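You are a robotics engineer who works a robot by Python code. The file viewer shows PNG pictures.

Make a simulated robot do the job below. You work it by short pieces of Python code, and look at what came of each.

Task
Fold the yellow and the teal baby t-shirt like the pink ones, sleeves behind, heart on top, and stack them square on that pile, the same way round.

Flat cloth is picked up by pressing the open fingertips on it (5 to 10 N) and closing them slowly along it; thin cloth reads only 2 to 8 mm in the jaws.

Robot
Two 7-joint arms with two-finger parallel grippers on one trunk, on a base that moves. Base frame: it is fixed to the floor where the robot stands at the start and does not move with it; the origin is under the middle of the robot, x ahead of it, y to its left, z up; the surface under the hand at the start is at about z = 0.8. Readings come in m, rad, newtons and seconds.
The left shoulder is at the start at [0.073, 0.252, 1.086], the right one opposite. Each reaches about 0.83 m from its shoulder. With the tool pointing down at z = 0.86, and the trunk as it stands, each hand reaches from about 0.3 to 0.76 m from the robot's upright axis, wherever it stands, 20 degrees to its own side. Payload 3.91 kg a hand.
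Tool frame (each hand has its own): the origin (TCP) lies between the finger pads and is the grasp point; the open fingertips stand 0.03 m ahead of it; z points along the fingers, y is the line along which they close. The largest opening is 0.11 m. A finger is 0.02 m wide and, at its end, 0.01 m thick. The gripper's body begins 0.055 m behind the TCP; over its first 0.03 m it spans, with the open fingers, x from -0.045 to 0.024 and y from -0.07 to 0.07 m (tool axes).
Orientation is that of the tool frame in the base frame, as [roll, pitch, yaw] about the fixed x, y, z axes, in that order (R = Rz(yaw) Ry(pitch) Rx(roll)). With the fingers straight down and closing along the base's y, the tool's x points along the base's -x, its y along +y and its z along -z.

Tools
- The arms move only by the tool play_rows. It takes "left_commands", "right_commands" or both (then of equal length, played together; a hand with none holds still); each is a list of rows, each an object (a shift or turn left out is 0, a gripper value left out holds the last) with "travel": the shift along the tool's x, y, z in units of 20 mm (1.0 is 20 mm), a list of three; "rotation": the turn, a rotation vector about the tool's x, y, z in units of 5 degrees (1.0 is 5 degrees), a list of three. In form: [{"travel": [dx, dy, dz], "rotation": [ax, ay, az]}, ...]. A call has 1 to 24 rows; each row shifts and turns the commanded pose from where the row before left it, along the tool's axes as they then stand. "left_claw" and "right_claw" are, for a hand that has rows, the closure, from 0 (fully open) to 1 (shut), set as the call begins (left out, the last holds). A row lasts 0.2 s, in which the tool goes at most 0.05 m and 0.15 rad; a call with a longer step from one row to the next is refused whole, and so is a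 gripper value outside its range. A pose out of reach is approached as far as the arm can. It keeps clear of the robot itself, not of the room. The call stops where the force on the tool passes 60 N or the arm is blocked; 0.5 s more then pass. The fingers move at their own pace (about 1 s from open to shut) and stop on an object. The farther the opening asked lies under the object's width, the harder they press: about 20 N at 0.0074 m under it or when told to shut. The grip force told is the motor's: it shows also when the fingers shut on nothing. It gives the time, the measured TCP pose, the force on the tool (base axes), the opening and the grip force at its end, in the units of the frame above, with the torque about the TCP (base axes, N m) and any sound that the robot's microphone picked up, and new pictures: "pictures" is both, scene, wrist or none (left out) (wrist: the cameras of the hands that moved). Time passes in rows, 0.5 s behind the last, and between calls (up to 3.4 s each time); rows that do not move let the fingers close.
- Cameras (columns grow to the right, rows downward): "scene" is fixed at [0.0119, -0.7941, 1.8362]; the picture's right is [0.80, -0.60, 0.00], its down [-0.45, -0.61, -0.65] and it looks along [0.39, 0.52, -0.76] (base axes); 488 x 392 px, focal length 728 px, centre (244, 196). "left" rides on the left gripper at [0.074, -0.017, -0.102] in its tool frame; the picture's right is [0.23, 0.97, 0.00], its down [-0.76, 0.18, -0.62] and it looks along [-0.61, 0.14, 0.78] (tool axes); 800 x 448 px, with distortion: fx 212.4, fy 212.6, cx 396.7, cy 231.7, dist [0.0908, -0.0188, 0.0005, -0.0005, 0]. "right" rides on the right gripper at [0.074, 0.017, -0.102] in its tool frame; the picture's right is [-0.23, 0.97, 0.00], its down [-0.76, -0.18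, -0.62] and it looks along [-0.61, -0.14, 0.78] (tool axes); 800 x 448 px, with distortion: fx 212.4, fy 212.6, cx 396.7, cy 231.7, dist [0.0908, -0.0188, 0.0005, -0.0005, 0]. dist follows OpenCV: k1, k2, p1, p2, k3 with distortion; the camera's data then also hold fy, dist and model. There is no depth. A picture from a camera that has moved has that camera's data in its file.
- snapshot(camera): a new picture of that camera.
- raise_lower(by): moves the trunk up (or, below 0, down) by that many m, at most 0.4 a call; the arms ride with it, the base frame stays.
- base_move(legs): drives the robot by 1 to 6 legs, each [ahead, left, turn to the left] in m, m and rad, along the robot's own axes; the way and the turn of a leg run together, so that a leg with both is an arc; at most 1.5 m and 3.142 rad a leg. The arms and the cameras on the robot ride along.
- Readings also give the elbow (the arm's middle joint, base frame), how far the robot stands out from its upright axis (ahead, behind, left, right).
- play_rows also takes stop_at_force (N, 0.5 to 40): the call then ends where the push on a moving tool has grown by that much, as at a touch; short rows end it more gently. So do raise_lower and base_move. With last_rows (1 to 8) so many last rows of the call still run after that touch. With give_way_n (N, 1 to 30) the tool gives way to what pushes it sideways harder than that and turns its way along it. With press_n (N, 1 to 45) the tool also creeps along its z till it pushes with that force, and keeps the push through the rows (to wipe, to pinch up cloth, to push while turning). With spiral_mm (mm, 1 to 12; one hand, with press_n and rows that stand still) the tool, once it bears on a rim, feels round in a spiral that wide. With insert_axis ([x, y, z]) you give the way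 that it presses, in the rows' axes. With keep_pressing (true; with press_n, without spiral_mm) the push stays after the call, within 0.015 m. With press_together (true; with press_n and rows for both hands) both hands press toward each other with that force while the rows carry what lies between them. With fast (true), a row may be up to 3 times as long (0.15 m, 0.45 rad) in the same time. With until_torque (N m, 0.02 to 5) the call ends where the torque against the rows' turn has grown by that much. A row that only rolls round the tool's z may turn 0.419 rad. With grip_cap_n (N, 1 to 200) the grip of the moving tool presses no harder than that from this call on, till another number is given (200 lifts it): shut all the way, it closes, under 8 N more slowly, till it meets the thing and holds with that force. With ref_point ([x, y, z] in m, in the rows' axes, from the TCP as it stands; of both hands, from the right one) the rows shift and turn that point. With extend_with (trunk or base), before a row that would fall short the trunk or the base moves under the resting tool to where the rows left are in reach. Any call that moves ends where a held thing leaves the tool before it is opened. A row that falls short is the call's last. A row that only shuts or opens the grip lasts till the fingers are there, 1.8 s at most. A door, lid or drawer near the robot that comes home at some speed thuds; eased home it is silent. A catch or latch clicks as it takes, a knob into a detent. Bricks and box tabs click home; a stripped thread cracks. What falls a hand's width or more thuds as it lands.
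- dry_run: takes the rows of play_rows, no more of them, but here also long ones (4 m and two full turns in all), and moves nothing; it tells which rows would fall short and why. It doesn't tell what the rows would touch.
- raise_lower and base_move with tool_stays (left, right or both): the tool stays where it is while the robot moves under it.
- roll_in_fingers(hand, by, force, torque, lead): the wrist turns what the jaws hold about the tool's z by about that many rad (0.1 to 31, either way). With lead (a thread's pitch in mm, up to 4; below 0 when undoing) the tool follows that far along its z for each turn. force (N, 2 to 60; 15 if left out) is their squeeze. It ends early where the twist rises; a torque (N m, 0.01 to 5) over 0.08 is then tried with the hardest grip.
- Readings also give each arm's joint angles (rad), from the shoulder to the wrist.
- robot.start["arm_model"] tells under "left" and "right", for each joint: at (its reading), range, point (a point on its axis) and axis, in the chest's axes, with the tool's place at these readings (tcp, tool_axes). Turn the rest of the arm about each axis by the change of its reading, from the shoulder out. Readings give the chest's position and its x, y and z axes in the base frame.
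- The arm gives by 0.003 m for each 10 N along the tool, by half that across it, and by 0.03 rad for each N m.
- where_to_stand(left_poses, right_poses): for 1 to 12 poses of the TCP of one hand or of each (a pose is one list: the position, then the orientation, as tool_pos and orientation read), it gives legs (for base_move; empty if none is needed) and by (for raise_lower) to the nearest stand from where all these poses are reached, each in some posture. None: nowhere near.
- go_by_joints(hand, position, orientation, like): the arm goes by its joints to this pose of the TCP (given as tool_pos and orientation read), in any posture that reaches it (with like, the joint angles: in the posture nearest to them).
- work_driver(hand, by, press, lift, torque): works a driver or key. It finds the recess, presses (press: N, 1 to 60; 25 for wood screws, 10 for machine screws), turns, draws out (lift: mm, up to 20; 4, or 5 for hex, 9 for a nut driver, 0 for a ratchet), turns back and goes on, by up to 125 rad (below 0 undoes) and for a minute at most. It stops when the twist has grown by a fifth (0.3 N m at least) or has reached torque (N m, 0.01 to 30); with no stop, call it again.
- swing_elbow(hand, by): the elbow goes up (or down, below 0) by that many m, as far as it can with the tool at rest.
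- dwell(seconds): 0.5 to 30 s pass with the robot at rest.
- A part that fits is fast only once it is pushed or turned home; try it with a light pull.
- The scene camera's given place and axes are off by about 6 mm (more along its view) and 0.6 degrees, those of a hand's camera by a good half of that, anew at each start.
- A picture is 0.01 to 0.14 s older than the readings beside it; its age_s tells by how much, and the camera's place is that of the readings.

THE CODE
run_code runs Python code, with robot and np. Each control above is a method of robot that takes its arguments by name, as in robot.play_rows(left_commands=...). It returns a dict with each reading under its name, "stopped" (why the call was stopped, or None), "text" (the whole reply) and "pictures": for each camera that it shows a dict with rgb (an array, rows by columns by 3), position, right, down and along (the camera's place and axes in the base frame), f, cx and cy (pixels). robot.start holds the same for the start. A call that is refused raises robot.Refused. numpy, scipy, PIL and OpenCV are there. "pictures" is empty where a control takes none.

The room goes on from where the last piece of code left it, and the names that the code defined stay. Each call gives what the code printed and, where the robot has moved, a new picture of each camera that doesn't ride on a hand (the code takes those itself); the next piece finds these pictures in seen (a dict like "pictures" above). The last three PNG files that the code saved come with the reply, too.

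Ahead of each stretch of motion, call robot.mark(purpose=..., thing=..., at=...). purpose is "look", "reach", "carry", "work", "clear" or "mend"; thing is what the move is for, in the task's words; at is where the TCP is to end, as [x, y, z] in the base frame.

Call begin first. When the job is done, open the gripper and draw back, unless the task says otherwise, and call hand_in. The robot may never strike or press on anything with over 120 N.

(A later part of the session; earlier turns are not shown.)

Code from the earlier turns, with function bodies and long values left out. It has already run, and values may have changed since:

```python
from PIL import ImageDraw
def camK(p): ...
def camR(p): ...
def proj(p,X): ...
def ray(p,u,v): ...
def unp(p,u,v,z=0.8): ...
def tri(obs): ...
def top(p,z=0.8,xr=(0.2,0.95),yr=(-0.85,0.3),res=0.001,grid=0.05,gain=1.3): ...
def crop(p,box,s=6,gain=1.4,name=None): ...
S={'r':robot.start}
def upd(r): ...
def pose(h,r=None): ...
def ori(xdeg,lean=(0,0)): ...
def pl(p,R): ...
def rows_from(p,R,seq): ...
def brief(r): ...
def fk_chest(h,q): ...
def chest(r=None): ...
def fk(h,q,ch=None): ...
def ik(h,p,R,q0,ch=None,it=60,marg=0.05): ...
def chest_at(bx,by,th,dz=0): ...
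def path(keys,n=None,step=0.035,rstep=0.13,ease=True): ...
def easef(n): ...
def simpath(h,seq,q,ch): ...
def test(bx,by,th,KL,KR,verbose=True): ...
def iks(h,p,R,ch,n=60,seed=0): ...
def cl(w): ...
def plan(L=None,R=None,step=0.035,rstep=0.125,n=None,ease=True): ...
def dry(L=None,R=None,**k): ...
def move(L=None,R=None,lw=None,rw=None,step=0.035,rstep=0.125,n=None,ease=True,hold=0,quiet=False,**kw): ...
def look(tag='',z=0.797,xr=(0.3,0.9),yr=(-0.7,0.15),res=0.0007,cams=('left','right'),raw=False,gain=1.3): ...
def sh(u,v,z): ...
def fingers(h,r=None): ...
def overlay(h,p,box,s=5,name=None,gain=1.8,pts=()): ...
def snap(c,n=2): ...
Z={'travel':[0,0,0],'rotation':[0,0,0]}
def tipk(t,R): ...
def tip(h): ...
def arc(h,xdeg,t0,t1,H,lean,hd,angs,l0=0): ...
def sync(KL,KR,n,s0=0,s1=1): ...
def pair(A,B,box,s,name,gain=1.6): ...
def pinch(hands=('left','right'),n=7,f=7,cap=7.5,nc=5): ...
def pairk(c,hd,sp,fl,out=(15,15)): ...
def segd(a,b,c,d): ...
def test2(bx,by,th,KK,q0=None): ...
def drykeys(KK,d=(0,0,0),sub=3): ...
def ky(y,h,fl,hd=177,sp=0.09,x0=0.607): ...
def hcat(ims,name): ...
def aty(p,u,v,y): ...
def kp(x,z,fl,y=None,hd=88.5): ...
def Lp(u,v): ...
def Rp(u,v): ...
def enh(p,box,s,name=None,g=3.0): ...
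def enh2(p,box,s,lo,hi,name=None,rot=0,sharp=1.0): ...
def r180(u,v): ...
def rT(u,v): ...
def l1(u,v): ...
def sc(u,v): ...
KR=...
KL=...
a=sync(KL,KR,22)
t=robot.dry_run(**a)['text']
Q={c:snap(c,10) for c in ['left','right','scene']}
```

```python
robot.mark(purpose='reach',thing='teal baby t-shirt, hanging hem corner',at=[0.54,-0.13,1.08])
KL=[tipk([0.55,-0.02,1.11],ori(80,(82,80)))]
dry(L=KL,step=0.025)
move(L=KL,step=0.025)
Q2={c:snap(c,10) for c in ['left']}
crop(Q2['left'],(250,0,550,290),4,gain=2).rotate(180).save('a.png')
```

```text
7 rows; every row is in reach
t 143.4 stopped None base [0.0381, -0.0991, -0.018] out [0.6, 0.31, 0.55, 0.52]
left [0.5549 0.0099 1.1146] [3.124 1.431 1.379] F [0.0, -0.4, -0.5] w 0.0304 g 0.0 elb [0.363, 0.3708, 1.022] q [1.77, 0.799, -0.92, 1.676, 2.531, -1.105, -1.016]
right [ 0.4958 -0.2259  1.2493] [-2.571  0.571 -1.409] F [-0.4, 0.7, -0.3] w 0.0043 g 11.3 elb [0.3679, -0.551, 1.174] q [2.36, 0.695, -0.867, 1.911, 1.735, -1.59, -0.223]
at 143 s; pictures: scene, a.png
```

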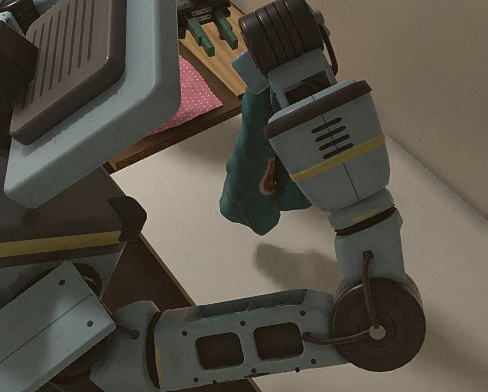

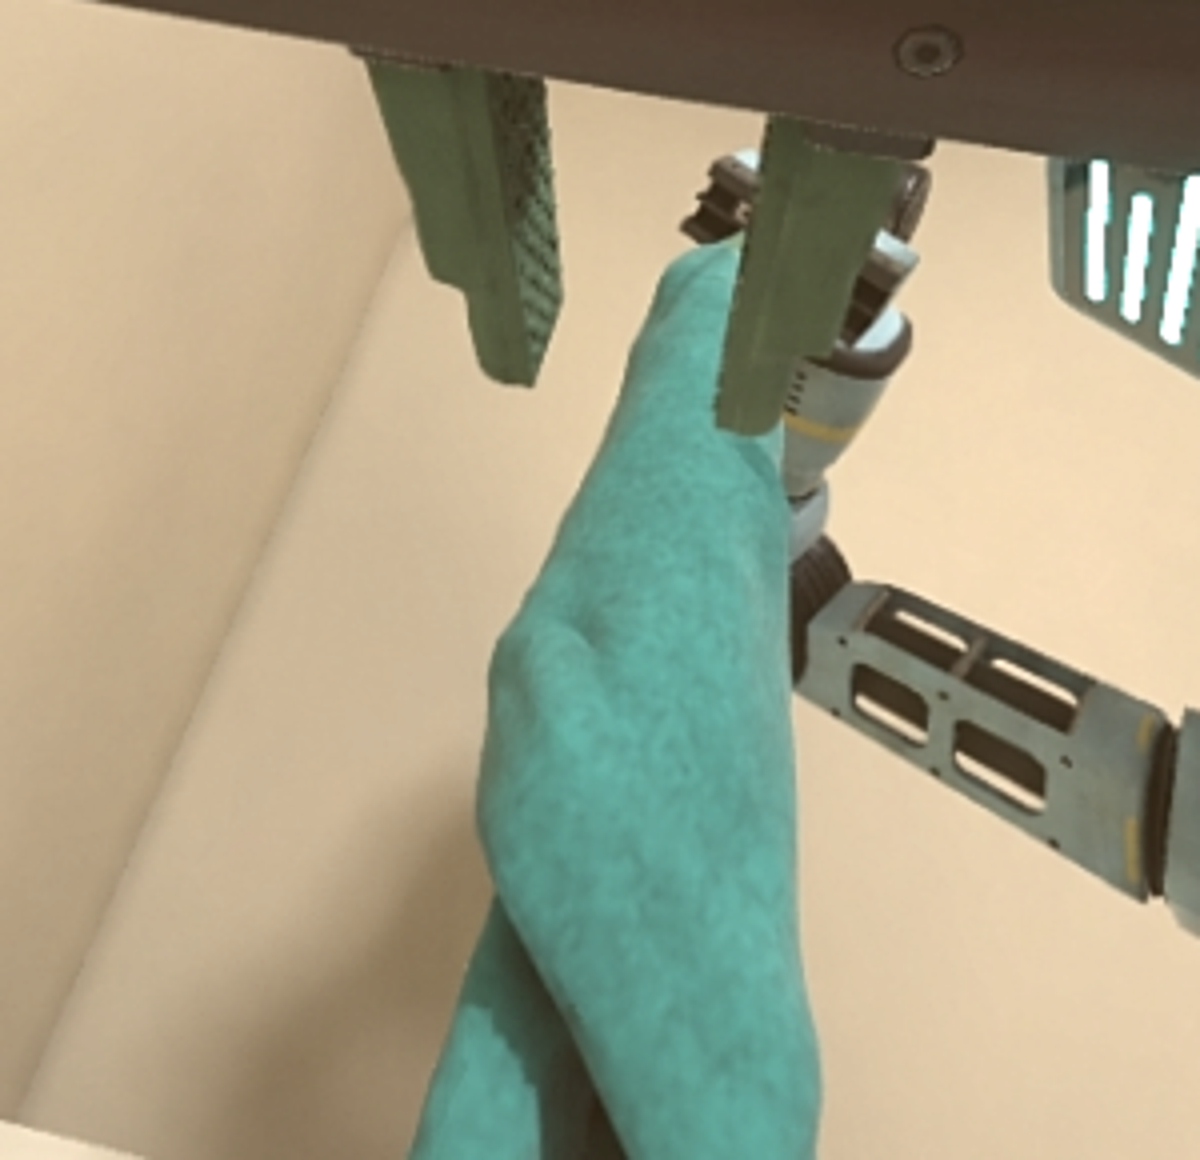

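```python
robot.mark(purpose='work',thing='turn the hanging teal baby t-shirt',at=[0.51,-0.23,1.25])
KR=[tipk([0.51,-0.21,1.23],ori(-45,(42,-115))),tipk([0.51,-0.21,1.23],ori(0,(40,-100)))]
dry(R=KR,rstep=0.11)
move(R=KR,rstep=0.11,hold=2)
Q3={c:snap(c,10) for c in ['left','right','scene']}
crop(Q3['left'],(250,0,550,290),4,gain=2).rotate(180).save('a.png')
crop(Q3['right'],(200,0,700,260),3,gain=2.5,name='b.png')
crop(Q3['scene'],(100,0,420,340),3,gain=2,name='c.png')
```

```text
15 rows; every row is in reach
t 146.9 stopped None base [0.0381, -0.0991, -0.018] out [0.6, 0.31, 0.55, 0.49]
left [0.5548 0.0098 1.1141] [3.124 1.431 1.381] F [0.1, -0.3, -0.3] w 0.0304 g 0.0 elb [0.363, 0.3708, 1.0211] q [1.772, 0.801, -0.92, 1.677, 2.529, -1.103, -1.014]
right [ 0.5065 -0.229   1.2531] [-2.45  -0.112 -0.038] F [-0.5, 0.4, -0.1] w 0.0041 g 11.1 elb [0.4009, -0.5109, 1.1491] q [2.244, 0.541, -0.702, 1.616, 1.927, -1.798, -1.838]
at 148 s; pictures: scene, a.png, b.png, c.png
```

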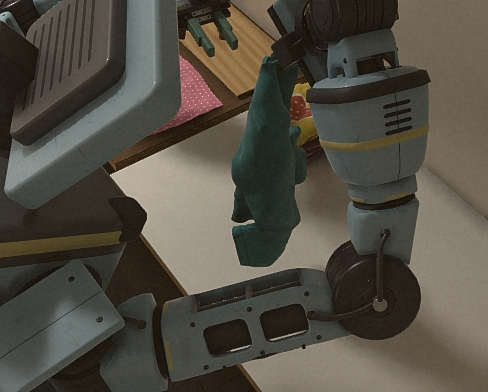

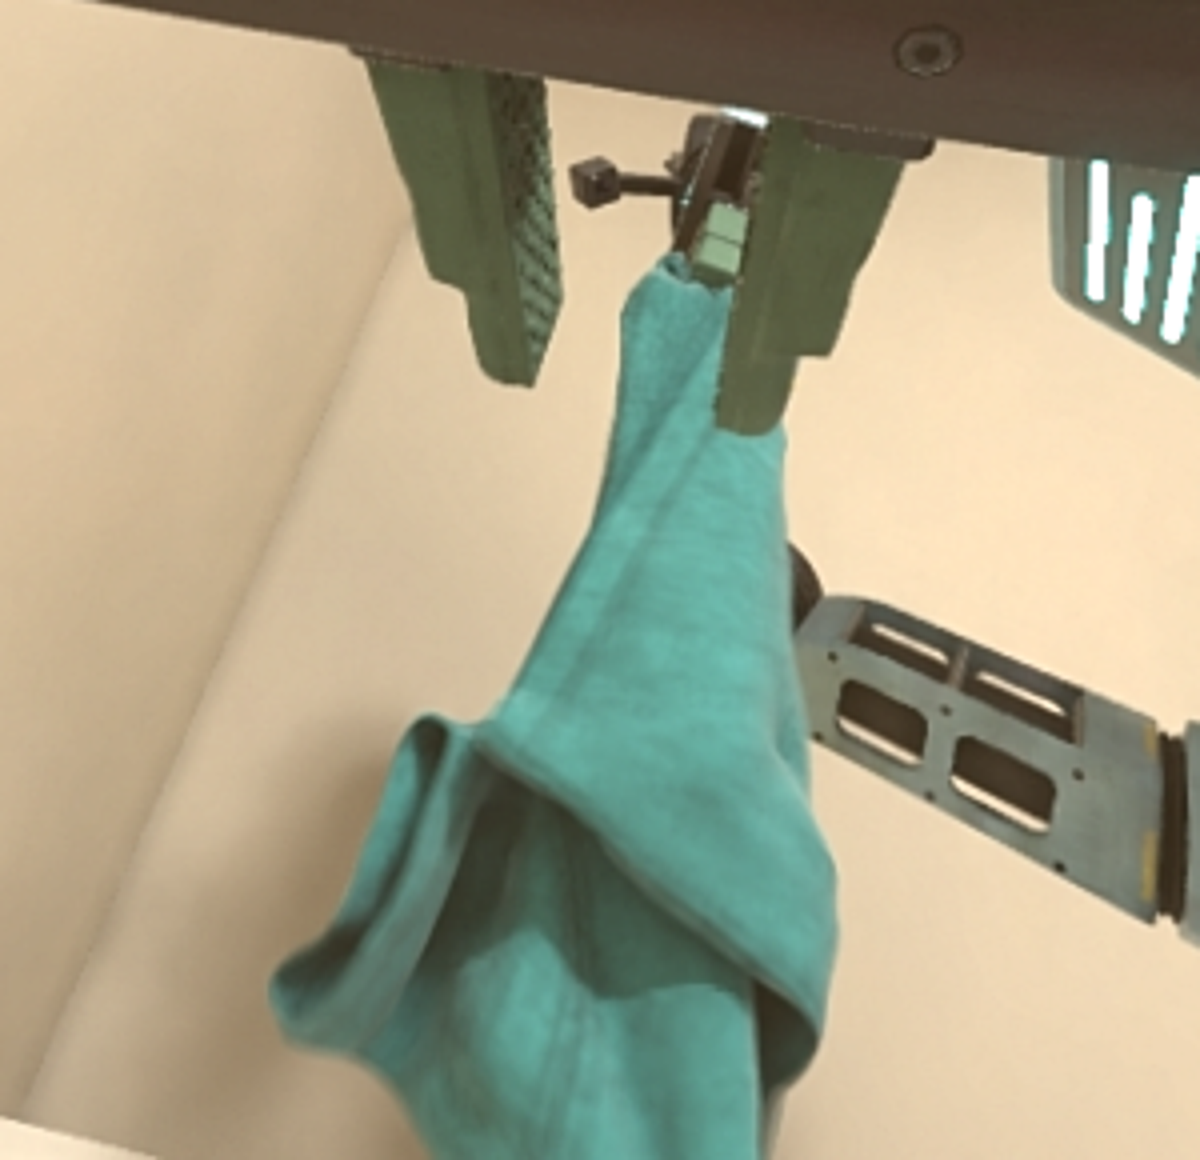

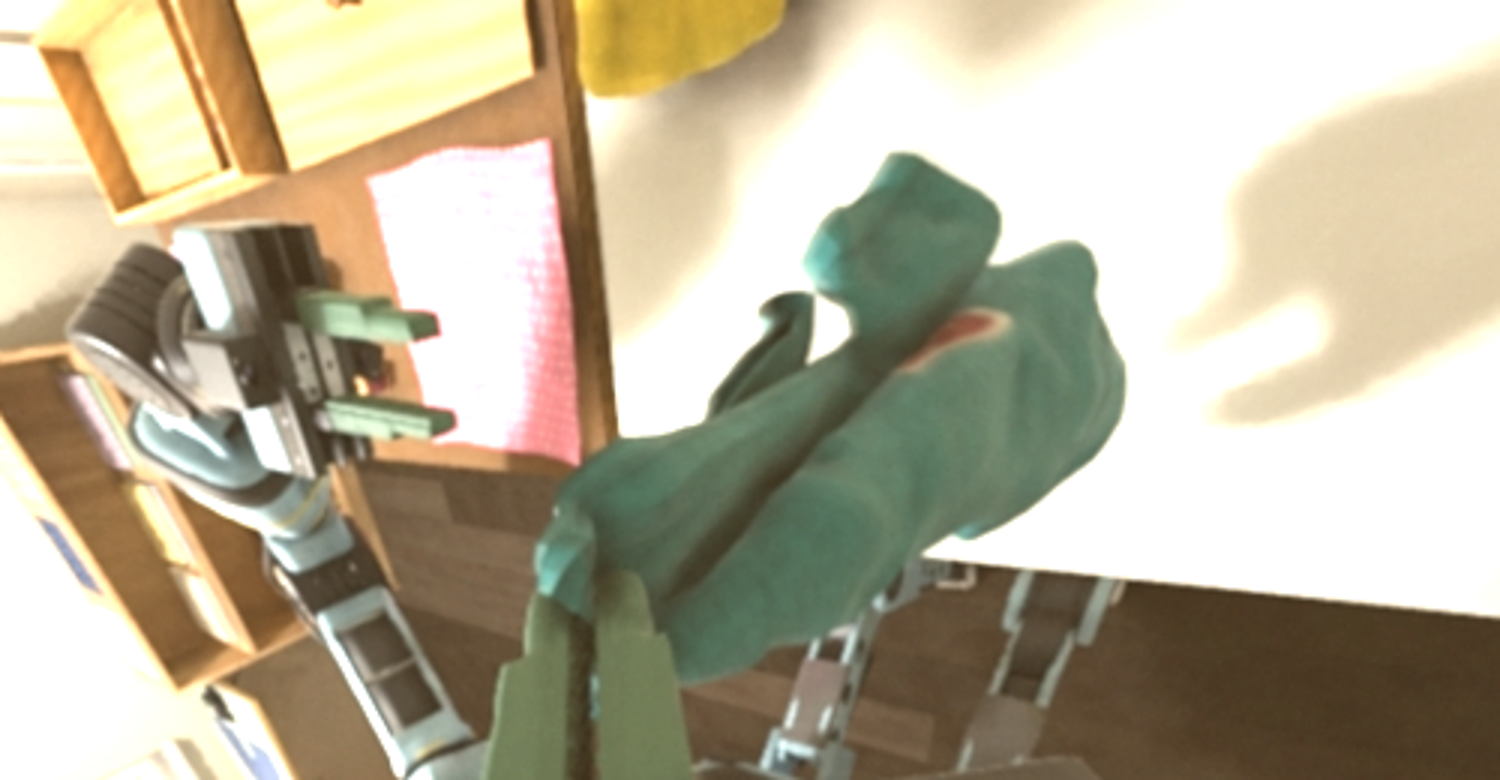

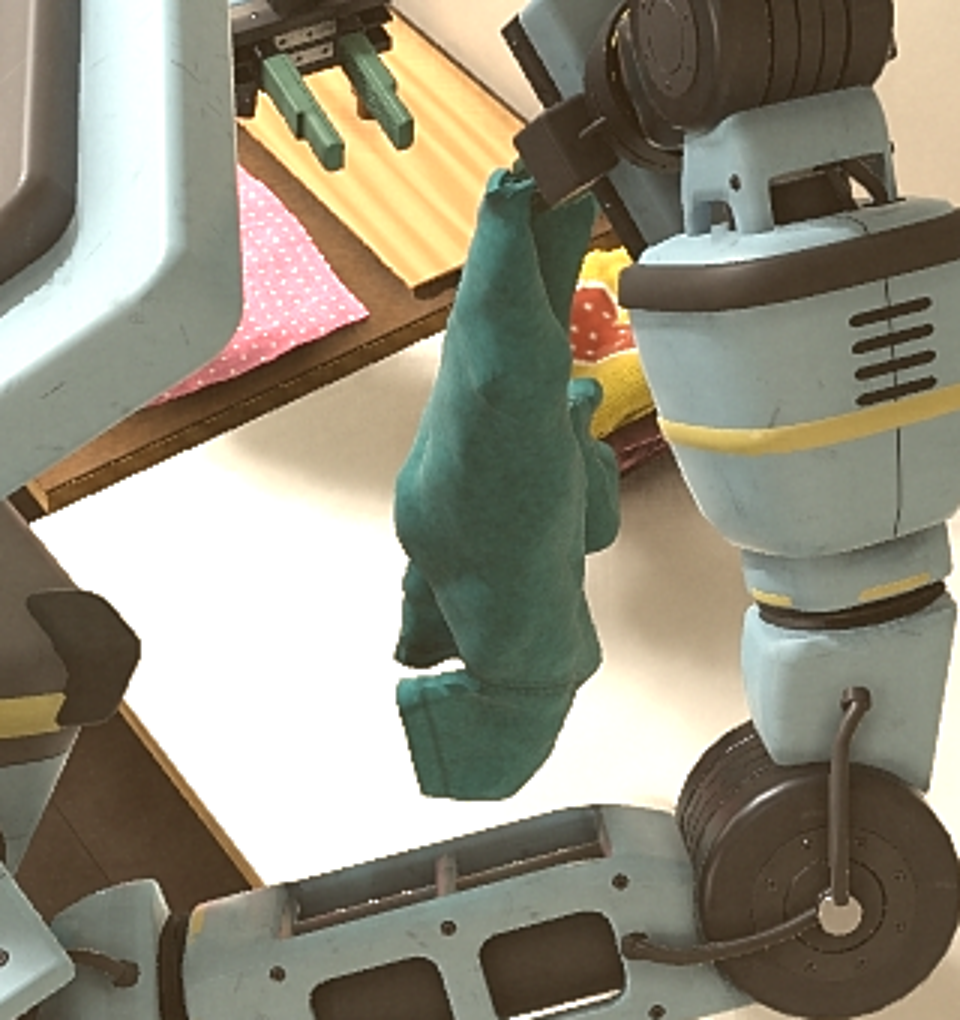

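```python
def l3(u,v,q=None): return ((q or Q3)['left'],550-u/4-0.5,290-v/4-0.5)
def r3(u,v): return (Q3['right'],200+u/3-0.5,v/3-0.5)
def s3(u,v): return (Q3['scene'],100+u/3-0.5,v/3-0.5)
for n,obs in [('corner',[l3(476,737),r3(762,315)]),('corner b',[l3(476,737),r3(790,295)]),('cuff top',[l3(430,715),r3(815,265)]),('cuff top sc',[l3(430,715),s3(585,380),r3(815,265)]),('cuff bottom',[l3(272,990),r3(900,155)]),('kink',[l3(835,870),s3(397,500)]),('seam end',[l3(822,1030),s3(405,550)])]:
    X,e=tri(obs); print(n,X.round(3),np.round(e,4), np.linalg.norm(X-tip('right')).round(3))
enh2(Q3['right'],(420,40,545,160),8,15,70,'a.png')
enh2(Q3['left'],(330,0,490,150),7,20,125,'b.png',rot=180,sharp=0.7)
```

```text
corner [ 0.554 -0.156  1.048] [0.0049 0.0049] 0.195
corner b [ 0.556 -0.167  1.048] [0.0024 0.0024] 0.193
cuff top [ 0.567 -0.178  1.05 ] [0.0057 0.0057] 0.192
cuff top sc [ 0.568 -0.18   1.05 ] [0.0053 0.0018 0.0064] 0.192
cuff bottom [ 0.59  -0.181  0.986] [0.0018 0.0018] 0.259
kink [ 0.446 -0.184  1.04 ] [0.0007 0.0007] 0.203
seam end [ 0.447 -0.189  1.005] [0.0002 0.0002] 0.235
at 148 s; pictures: a.png, b.png
```

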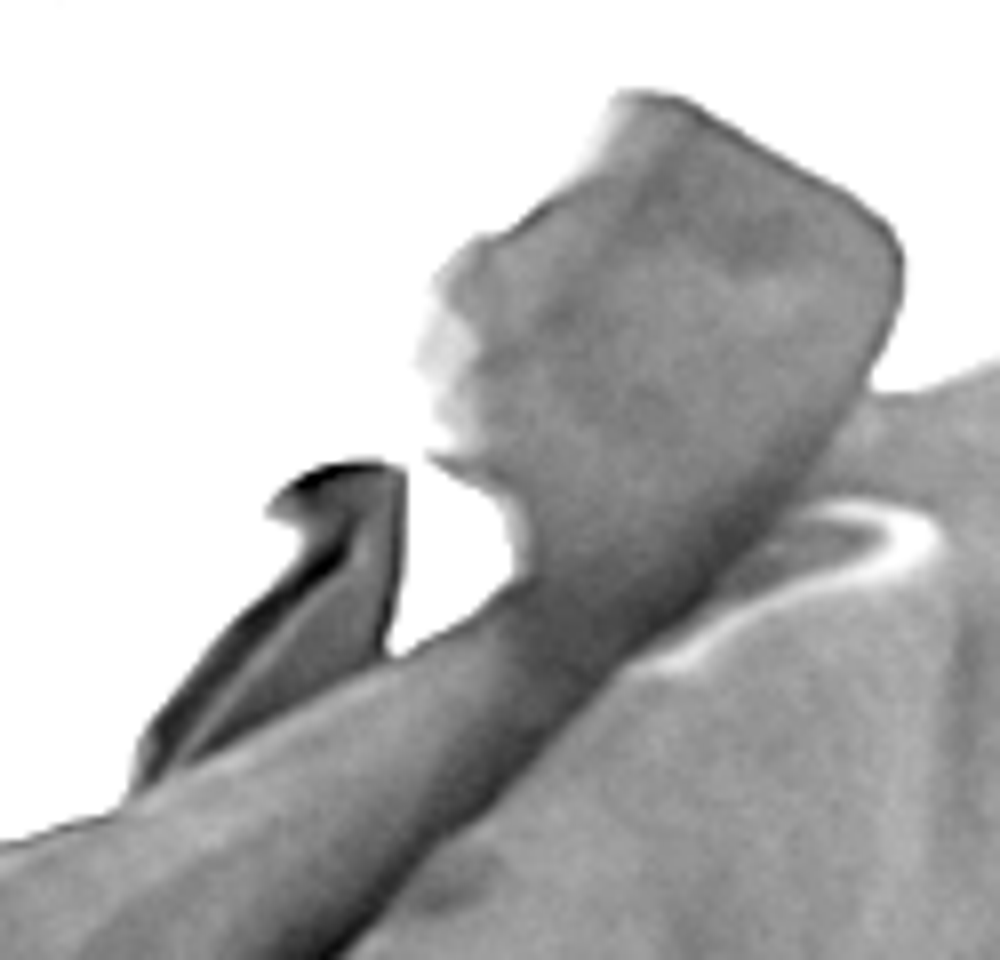

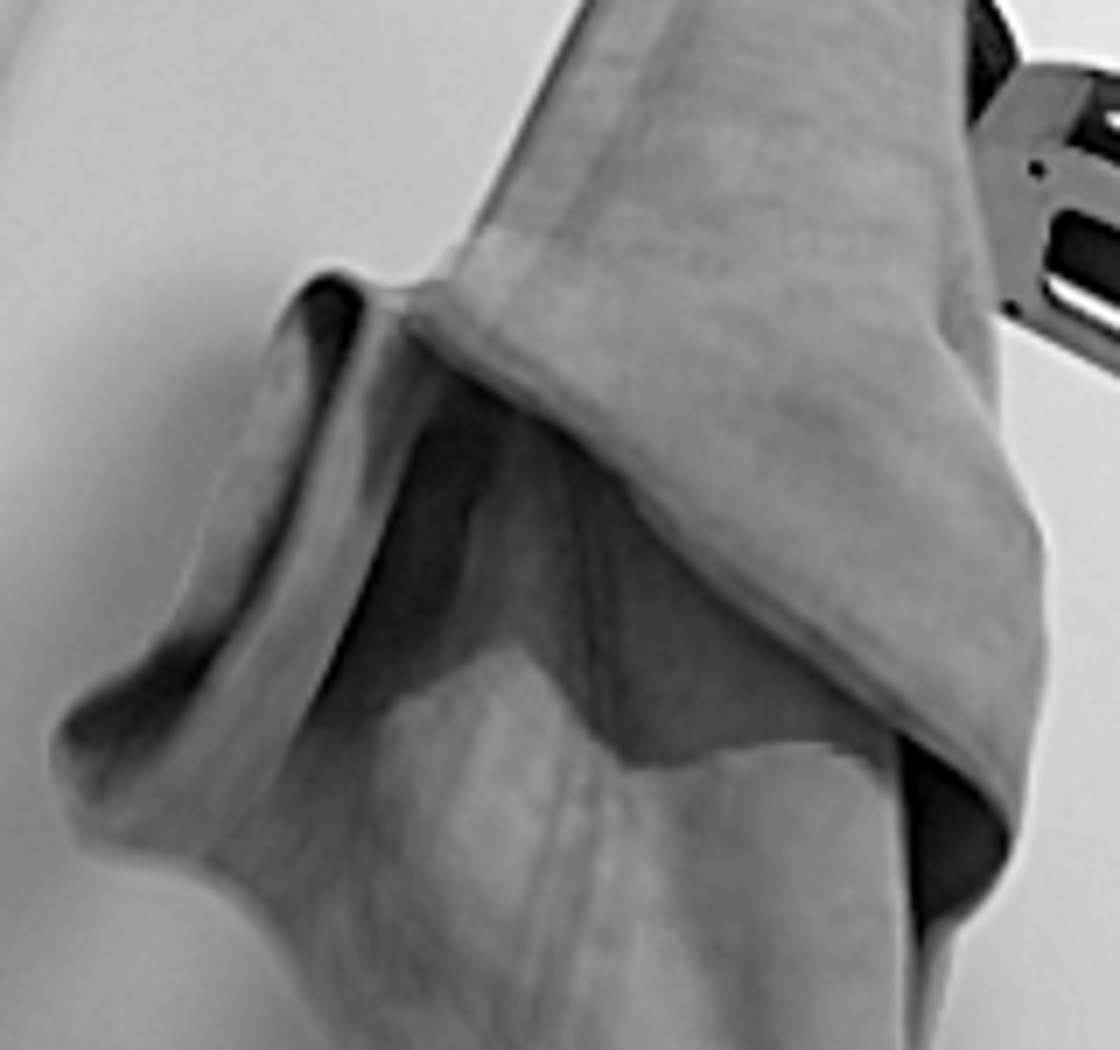

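```python
qr=np.array(S['r']['right_joint angles']); ql=np.array(S['r']['left_joint angles'])
for xd,ln,tp in [(50,(35,-100),[0.48,-0.21,1.23]),(60,(35,-100),[0.48,-0.21,1.23]),(60,(30,-130),[0.48,-0.21,1.23]),(60,(35,-100),[0.48,-0.18,1.23])]:
    q,e,pts=ik('right',*tipk(tp,ori(xd,ln)),qr); print(xd,ln,q.round(2),round(e,4))
for hd,ln in [(70,75),(60,75),(50,75),(50,60),(40,70)]:
    q,e,pts=ik('left',*tipk([0.46,-0.15,1.06],ori(hd,(ln,hd))),ql); print(hd,ln,q.round(2),round(e,4),pts[3].round(2))
C=np.array([0.553,-0.158,1.048])
im=crop(Q3['right'],(420,40,545,160),8,3); d=ImageDraw.Draw(im)
for dv,col in [([0,0,0.08],'red'),([-0.05,0,0],'yellow'),([0,-0.03,0],'cyan')]:
    uv=(proj(Q3['right'],np.array([C,C+dv]))+0.5-[420,40])*8; d.line([tuple(x) for x in uv],fill=col)
im.save('a.png')
```

```text
50 (35, -100) [ 2.24  0.48 -0.62  1.68  1.92 -1.93 -2.59] 0.0
60 (35, -100) [ 2.23  0.47 -0.61  1.68  1.91 -1.94 -2.76] 0.0
60 (30, -130) [ 2.38  0.5  -0.77  1.78  1.79 -1.95 -2.77] 0.0002
60 (35, -100) [ 2.25  0.41 -0.64  1.67  1.87 -1.91 -2.73] 0.0
70 75 [ 1.83  0.59 -1.12  1.88  2.33 -0.92 -0.87] 0.0 [0.4  0.31 1.02]
60 75 [ 1.82  0.5  -1.09  1.72  2.42 -1.13 -1.01] 0.0 [0.42 0.28 1.01]
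50 75 [ 1.84  0.39 -1.08  1.56  2.48 -1.34 -1.11] 0.0 [0.43 0.25 1.01]
50 60 [ 1.99  0.38 -1.15  1.57  2.36 -1.4  -1.01] 0.0 [0.44 0.25 1.06]
40 70 [ 1.91  0.29 -1.11  1.4   2.49 -1.56 -1.18] 0.0 [0.44 0.22 1.04]
at 148 s; pictures: a.png
```

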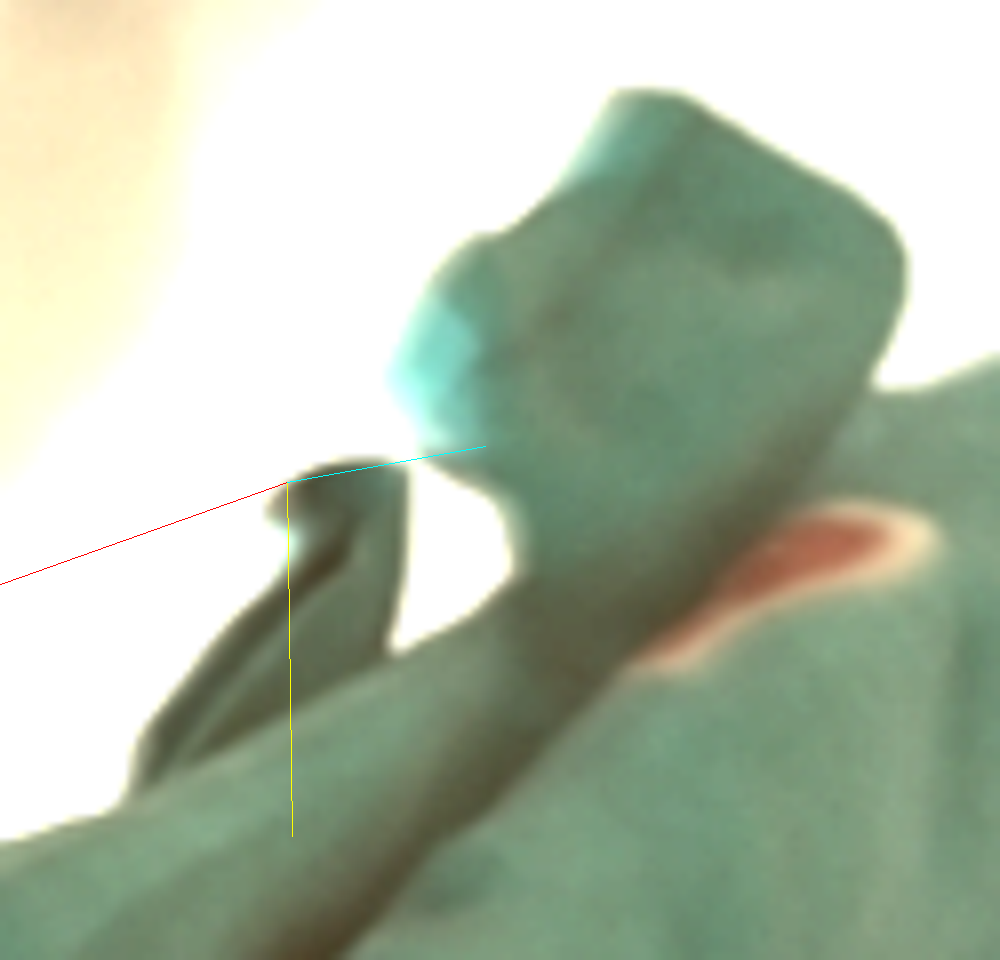

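```python
robot.mark(purpose='reach',thing='teal baby t-shirt, hanging hem corner',at=[0.465,-0.125,1.07])
KR=[tipk([0.49,-0.205,1.23],ori(28,(39,-100))),tipk([0.47,-0.20,1.23],ori(55,(38,-100)))]
KL=[tipk([0.53,-0.04,1.095],ori(67,(79,67))),tipk([0.508,-0.064,1.085],ori(55,(76,55)))]
a=sync(KL,KR,12); t=robot.dry_run(**a)['text']; print(t)
for k in a: a[k]+=[Z]*2
if 'every row' in t:
    r=upd(robot.play_rows(**a,left_claw=cl(0.036))); brief(r)
    Q4={c:snap(c,8) for c in ['left','right','scene']}
    crop(Q4['left'],(250,0,550,290),4,gain=2).rotate(180).save('a.png')
    crop(Q4['right'],(250,0,600,260),4,gain=2.5,name='b.png')
    crop(Q4['scene'],(150,0,400,300),4,gain=2,name='c.png')
```

```text
every row is in reach
t 151.2 stopped None base [0.0381, -0.0991, -0.018] out [0.65, 0.31, 0.48, 0.48]
left [ 0.5251 -0.0398  1.093 ] [3.127 1.328 0.95 ] F [0.0, -0.2, -0.3] w 0.0364 g 0.0 elb [0.413, 0.3, 1.0271] q [1.854, 0.548, -1.002, 1.471, 2.557, -1.48, -1.136]
right [ 0.4673 -0.2178  1.2531] [-2.824 -0.588  0.865] F [-0.3, 0.7, -0.5] w 0.0041 g 11.0 elb [0.405, -0.5039, 1.1499] q [2.244, 0.515, -0.651, 1.73, 1.948, -1.84, -2.655]
at 153 s; pictures: scene, a.png, b.png, c.png
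```

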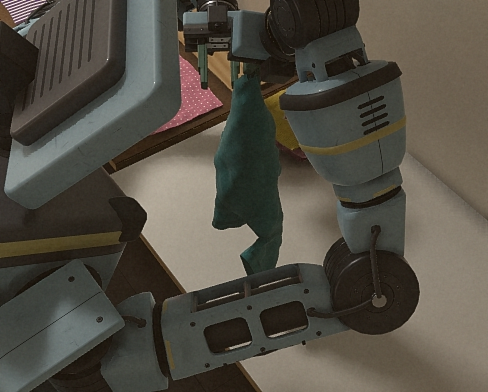

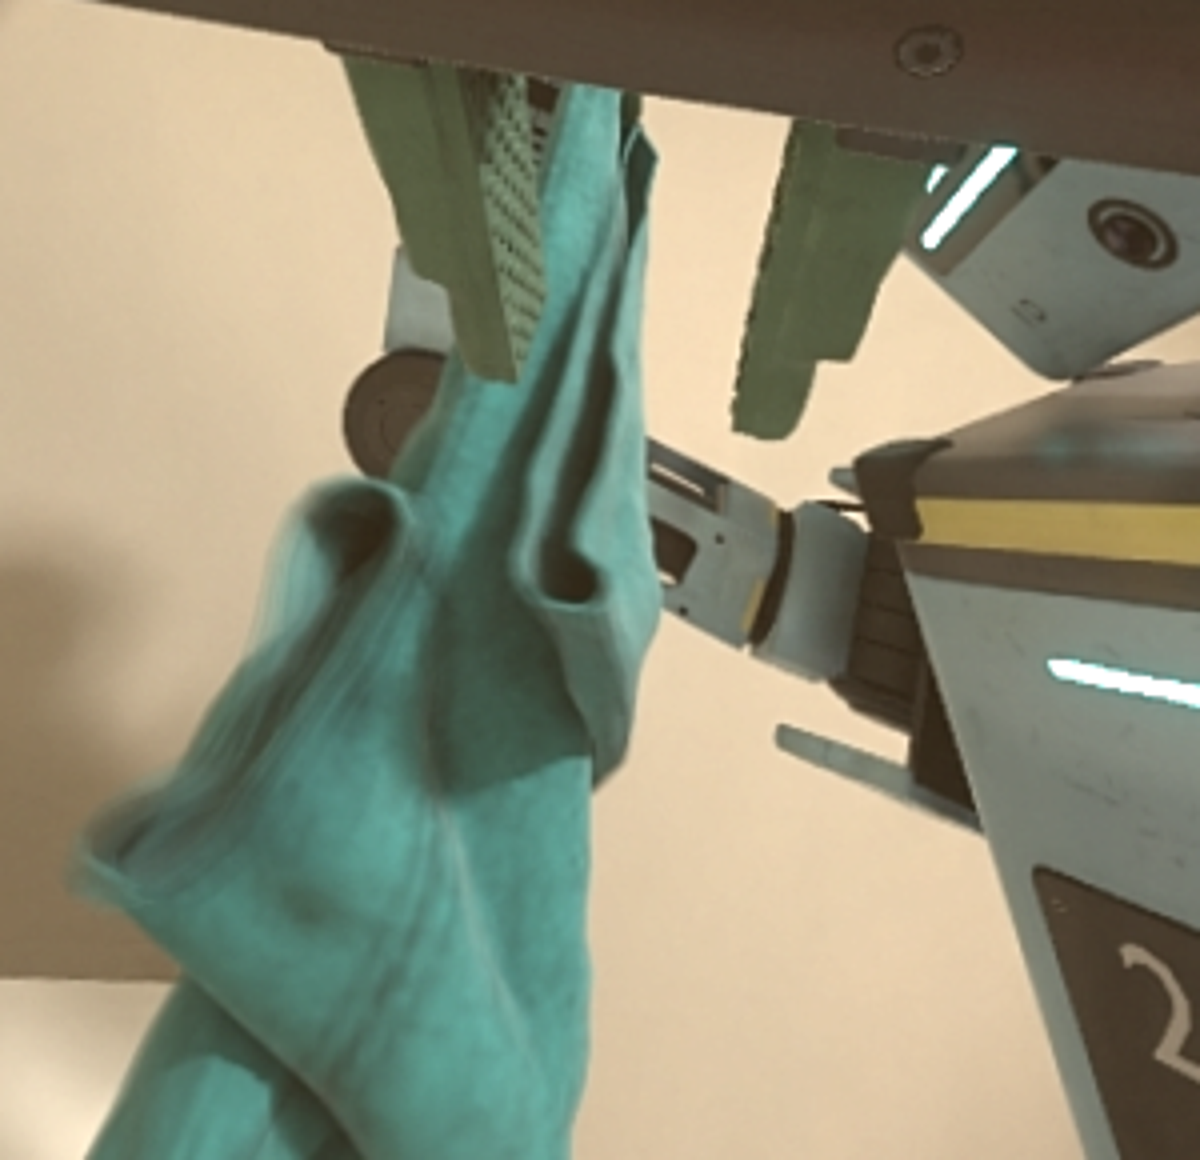

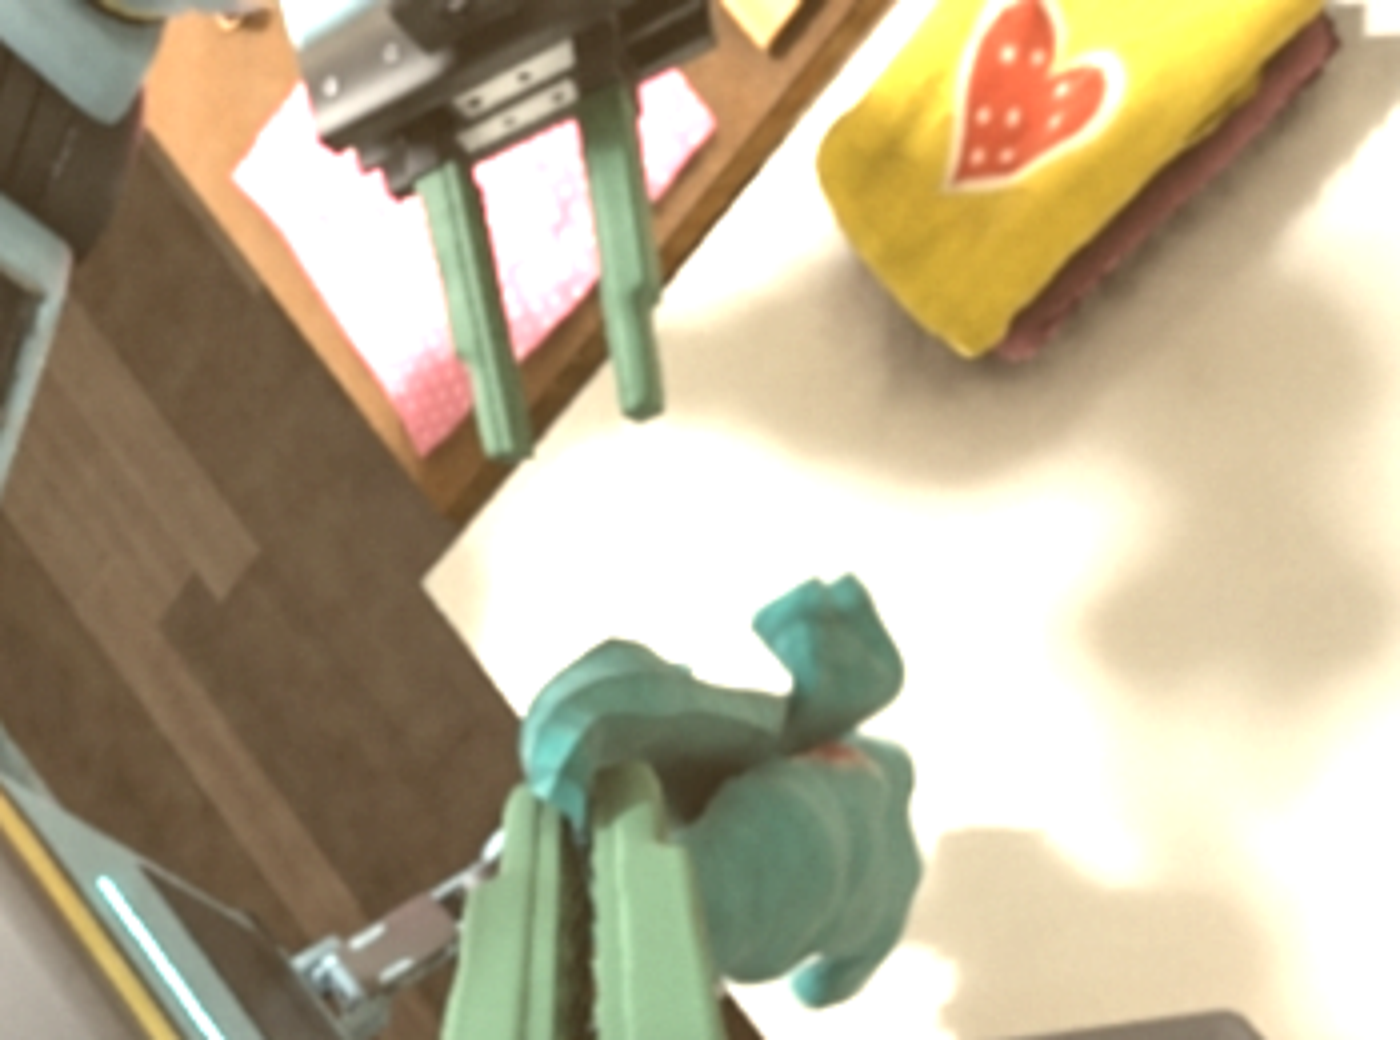

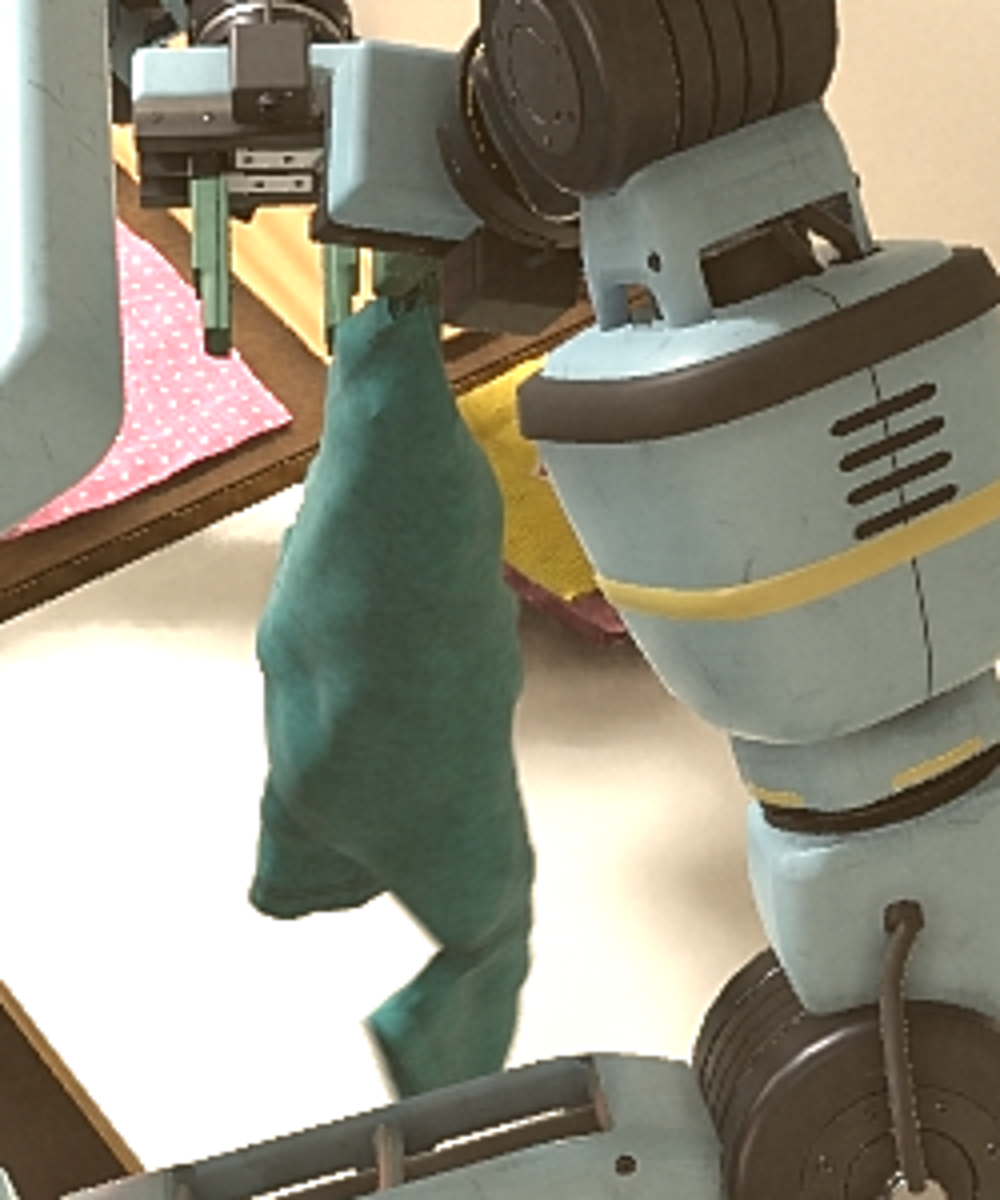

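```python
Q4={c:snap(c,4) for c in ['left','right']}
im=crop(Q4['left'],(250,0,550,290),4,gain=2).rotate(180); im.save('a.png')
p=Q4['left']; d=ray(*l3(568,606,Q4)); print(p['position'],d)
for t in [0.19,0.2,0.21,0.22,0.23,0.24,0.25]:
    X=p['position']+t*d; print(t,X.round(3),np.linalg.norm(X-tip('right')).round(3),(proj(Q4['right'],X)-[250,0])*4)
print(tri([l3(350,480,Q4),(Q4['right'],250+758/4,622/4)]))
crop(Q4['right'],(350,120,500,220),8,gain=2.5,name='b.png')
```

```text
[0.5811562  0.06321738 1.0454287 ] [-0.48045079 -0.87701641  0.00304248]
0.19 [ 0.49  -0.103  1.046] 0.208 [652.6165843  591.20555846]
0.2 [ 0.485 -0.112  1.046] 0.204 [657.78464461 617.72707468]
0.21 [ 0.48  -0.121  1.046] 0.2 [662.93281311 644.05840311]
0.22 [ 0.475 -0.13   1.046] 0.196 [668.06378257 670.21065468]
0.23 [ 0.471 -0.138  1.046] 0.193 [673.1802637  696.19531758]
0.24 [ 0.466 -0.147  1.046] 0.191 [678.28497421 722.02419746]
0.25 [ 0.461 -0.156  1.046] 0.189 [683.38062819 747.70935955]
(array([ 0.51955975, -0.14863925,  1.06199776]), [0.009320739987505555, 0.009320739987505414])
at 153 s; pictures: a.png, b.png
```

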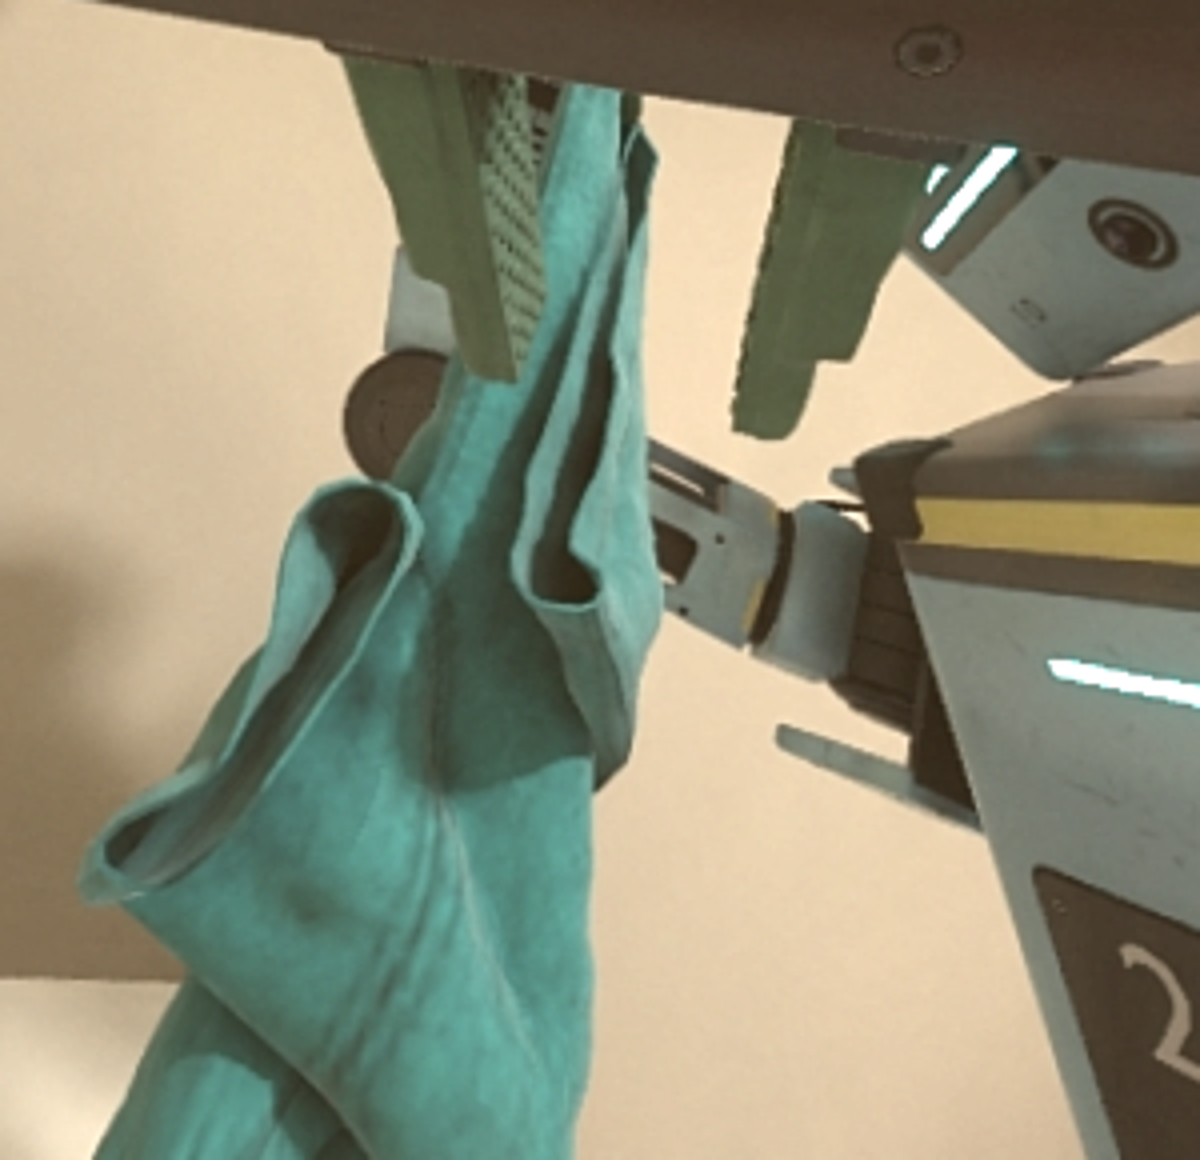

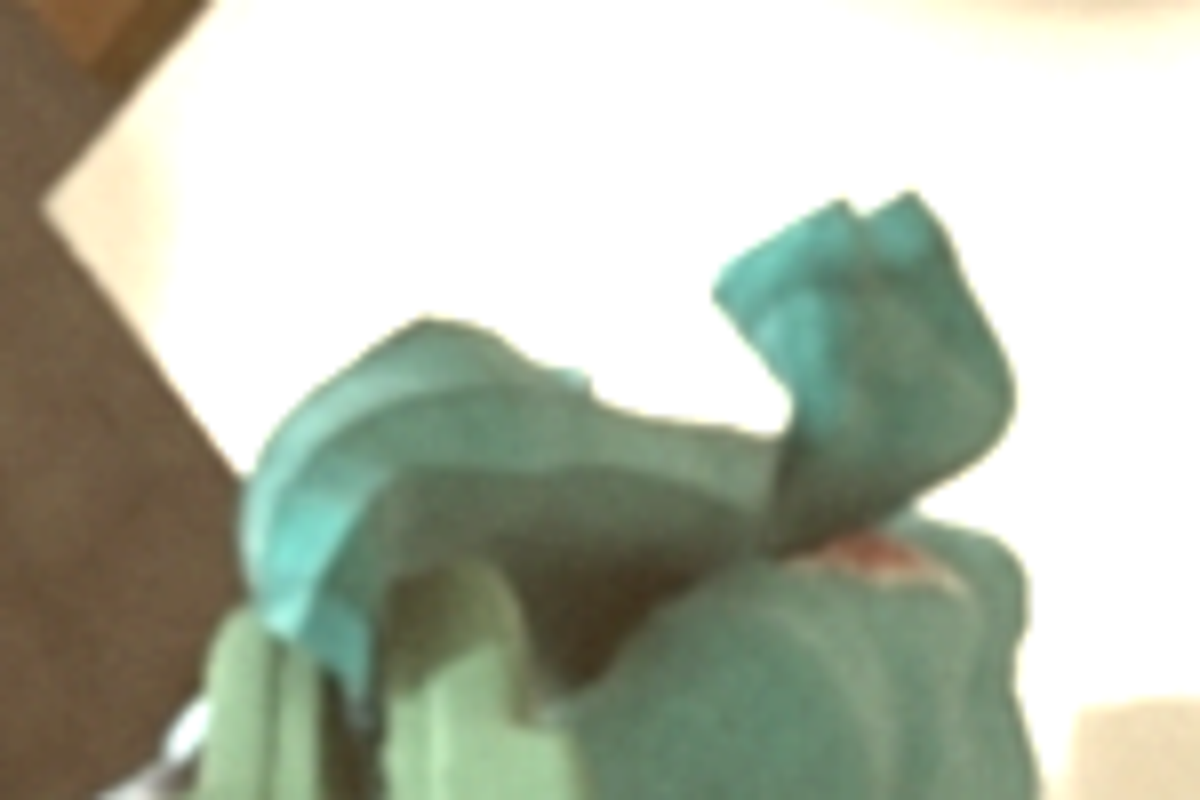

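```python
RL=ori(57,(76,57))
move(L=[tipk([0.492,-0.104,1.066],RL),tipk([0.479,-0.125,1.061],RL)],step=0.018)
Q5={c:snap(c,3) for c in ['left','right']}
crop(Q5['left'],(300,60,500,270),5,gain=2).rotate(180).save('a.png')
crop(Q5['right'],(330,70,500,220),7,gain=2.5,name='b.png')
```

```text
t 154.7 stopped None base [0.0381, -0.0991, -0.018] out [0.61, 0.31, 0.46, 0.48]
left [ 0.4946 -0.1011  1.0674] [-3.12   1.327  1.011] F [0.0, -0.2, -0.3] w 0.0364 g 0.2 elb [0.417, 0.283, 1.01] q [1.81, 0.494, -1.058, 1.609, 2.48, -1.278, -1.086]
right [ 0.4674 -0.2179  1.253 ] [-2.822 -0.586  0.866] F [-0.2, 0.5, -0.4] w 0.0041 g 10.8 elb [0.404, -0.504, 1.1501] q [2.244, 0.515, -0.651, 1.73, 1.948, -1.84, -2.655]
at 155 s; pictures: scene, a.png, b.png
```

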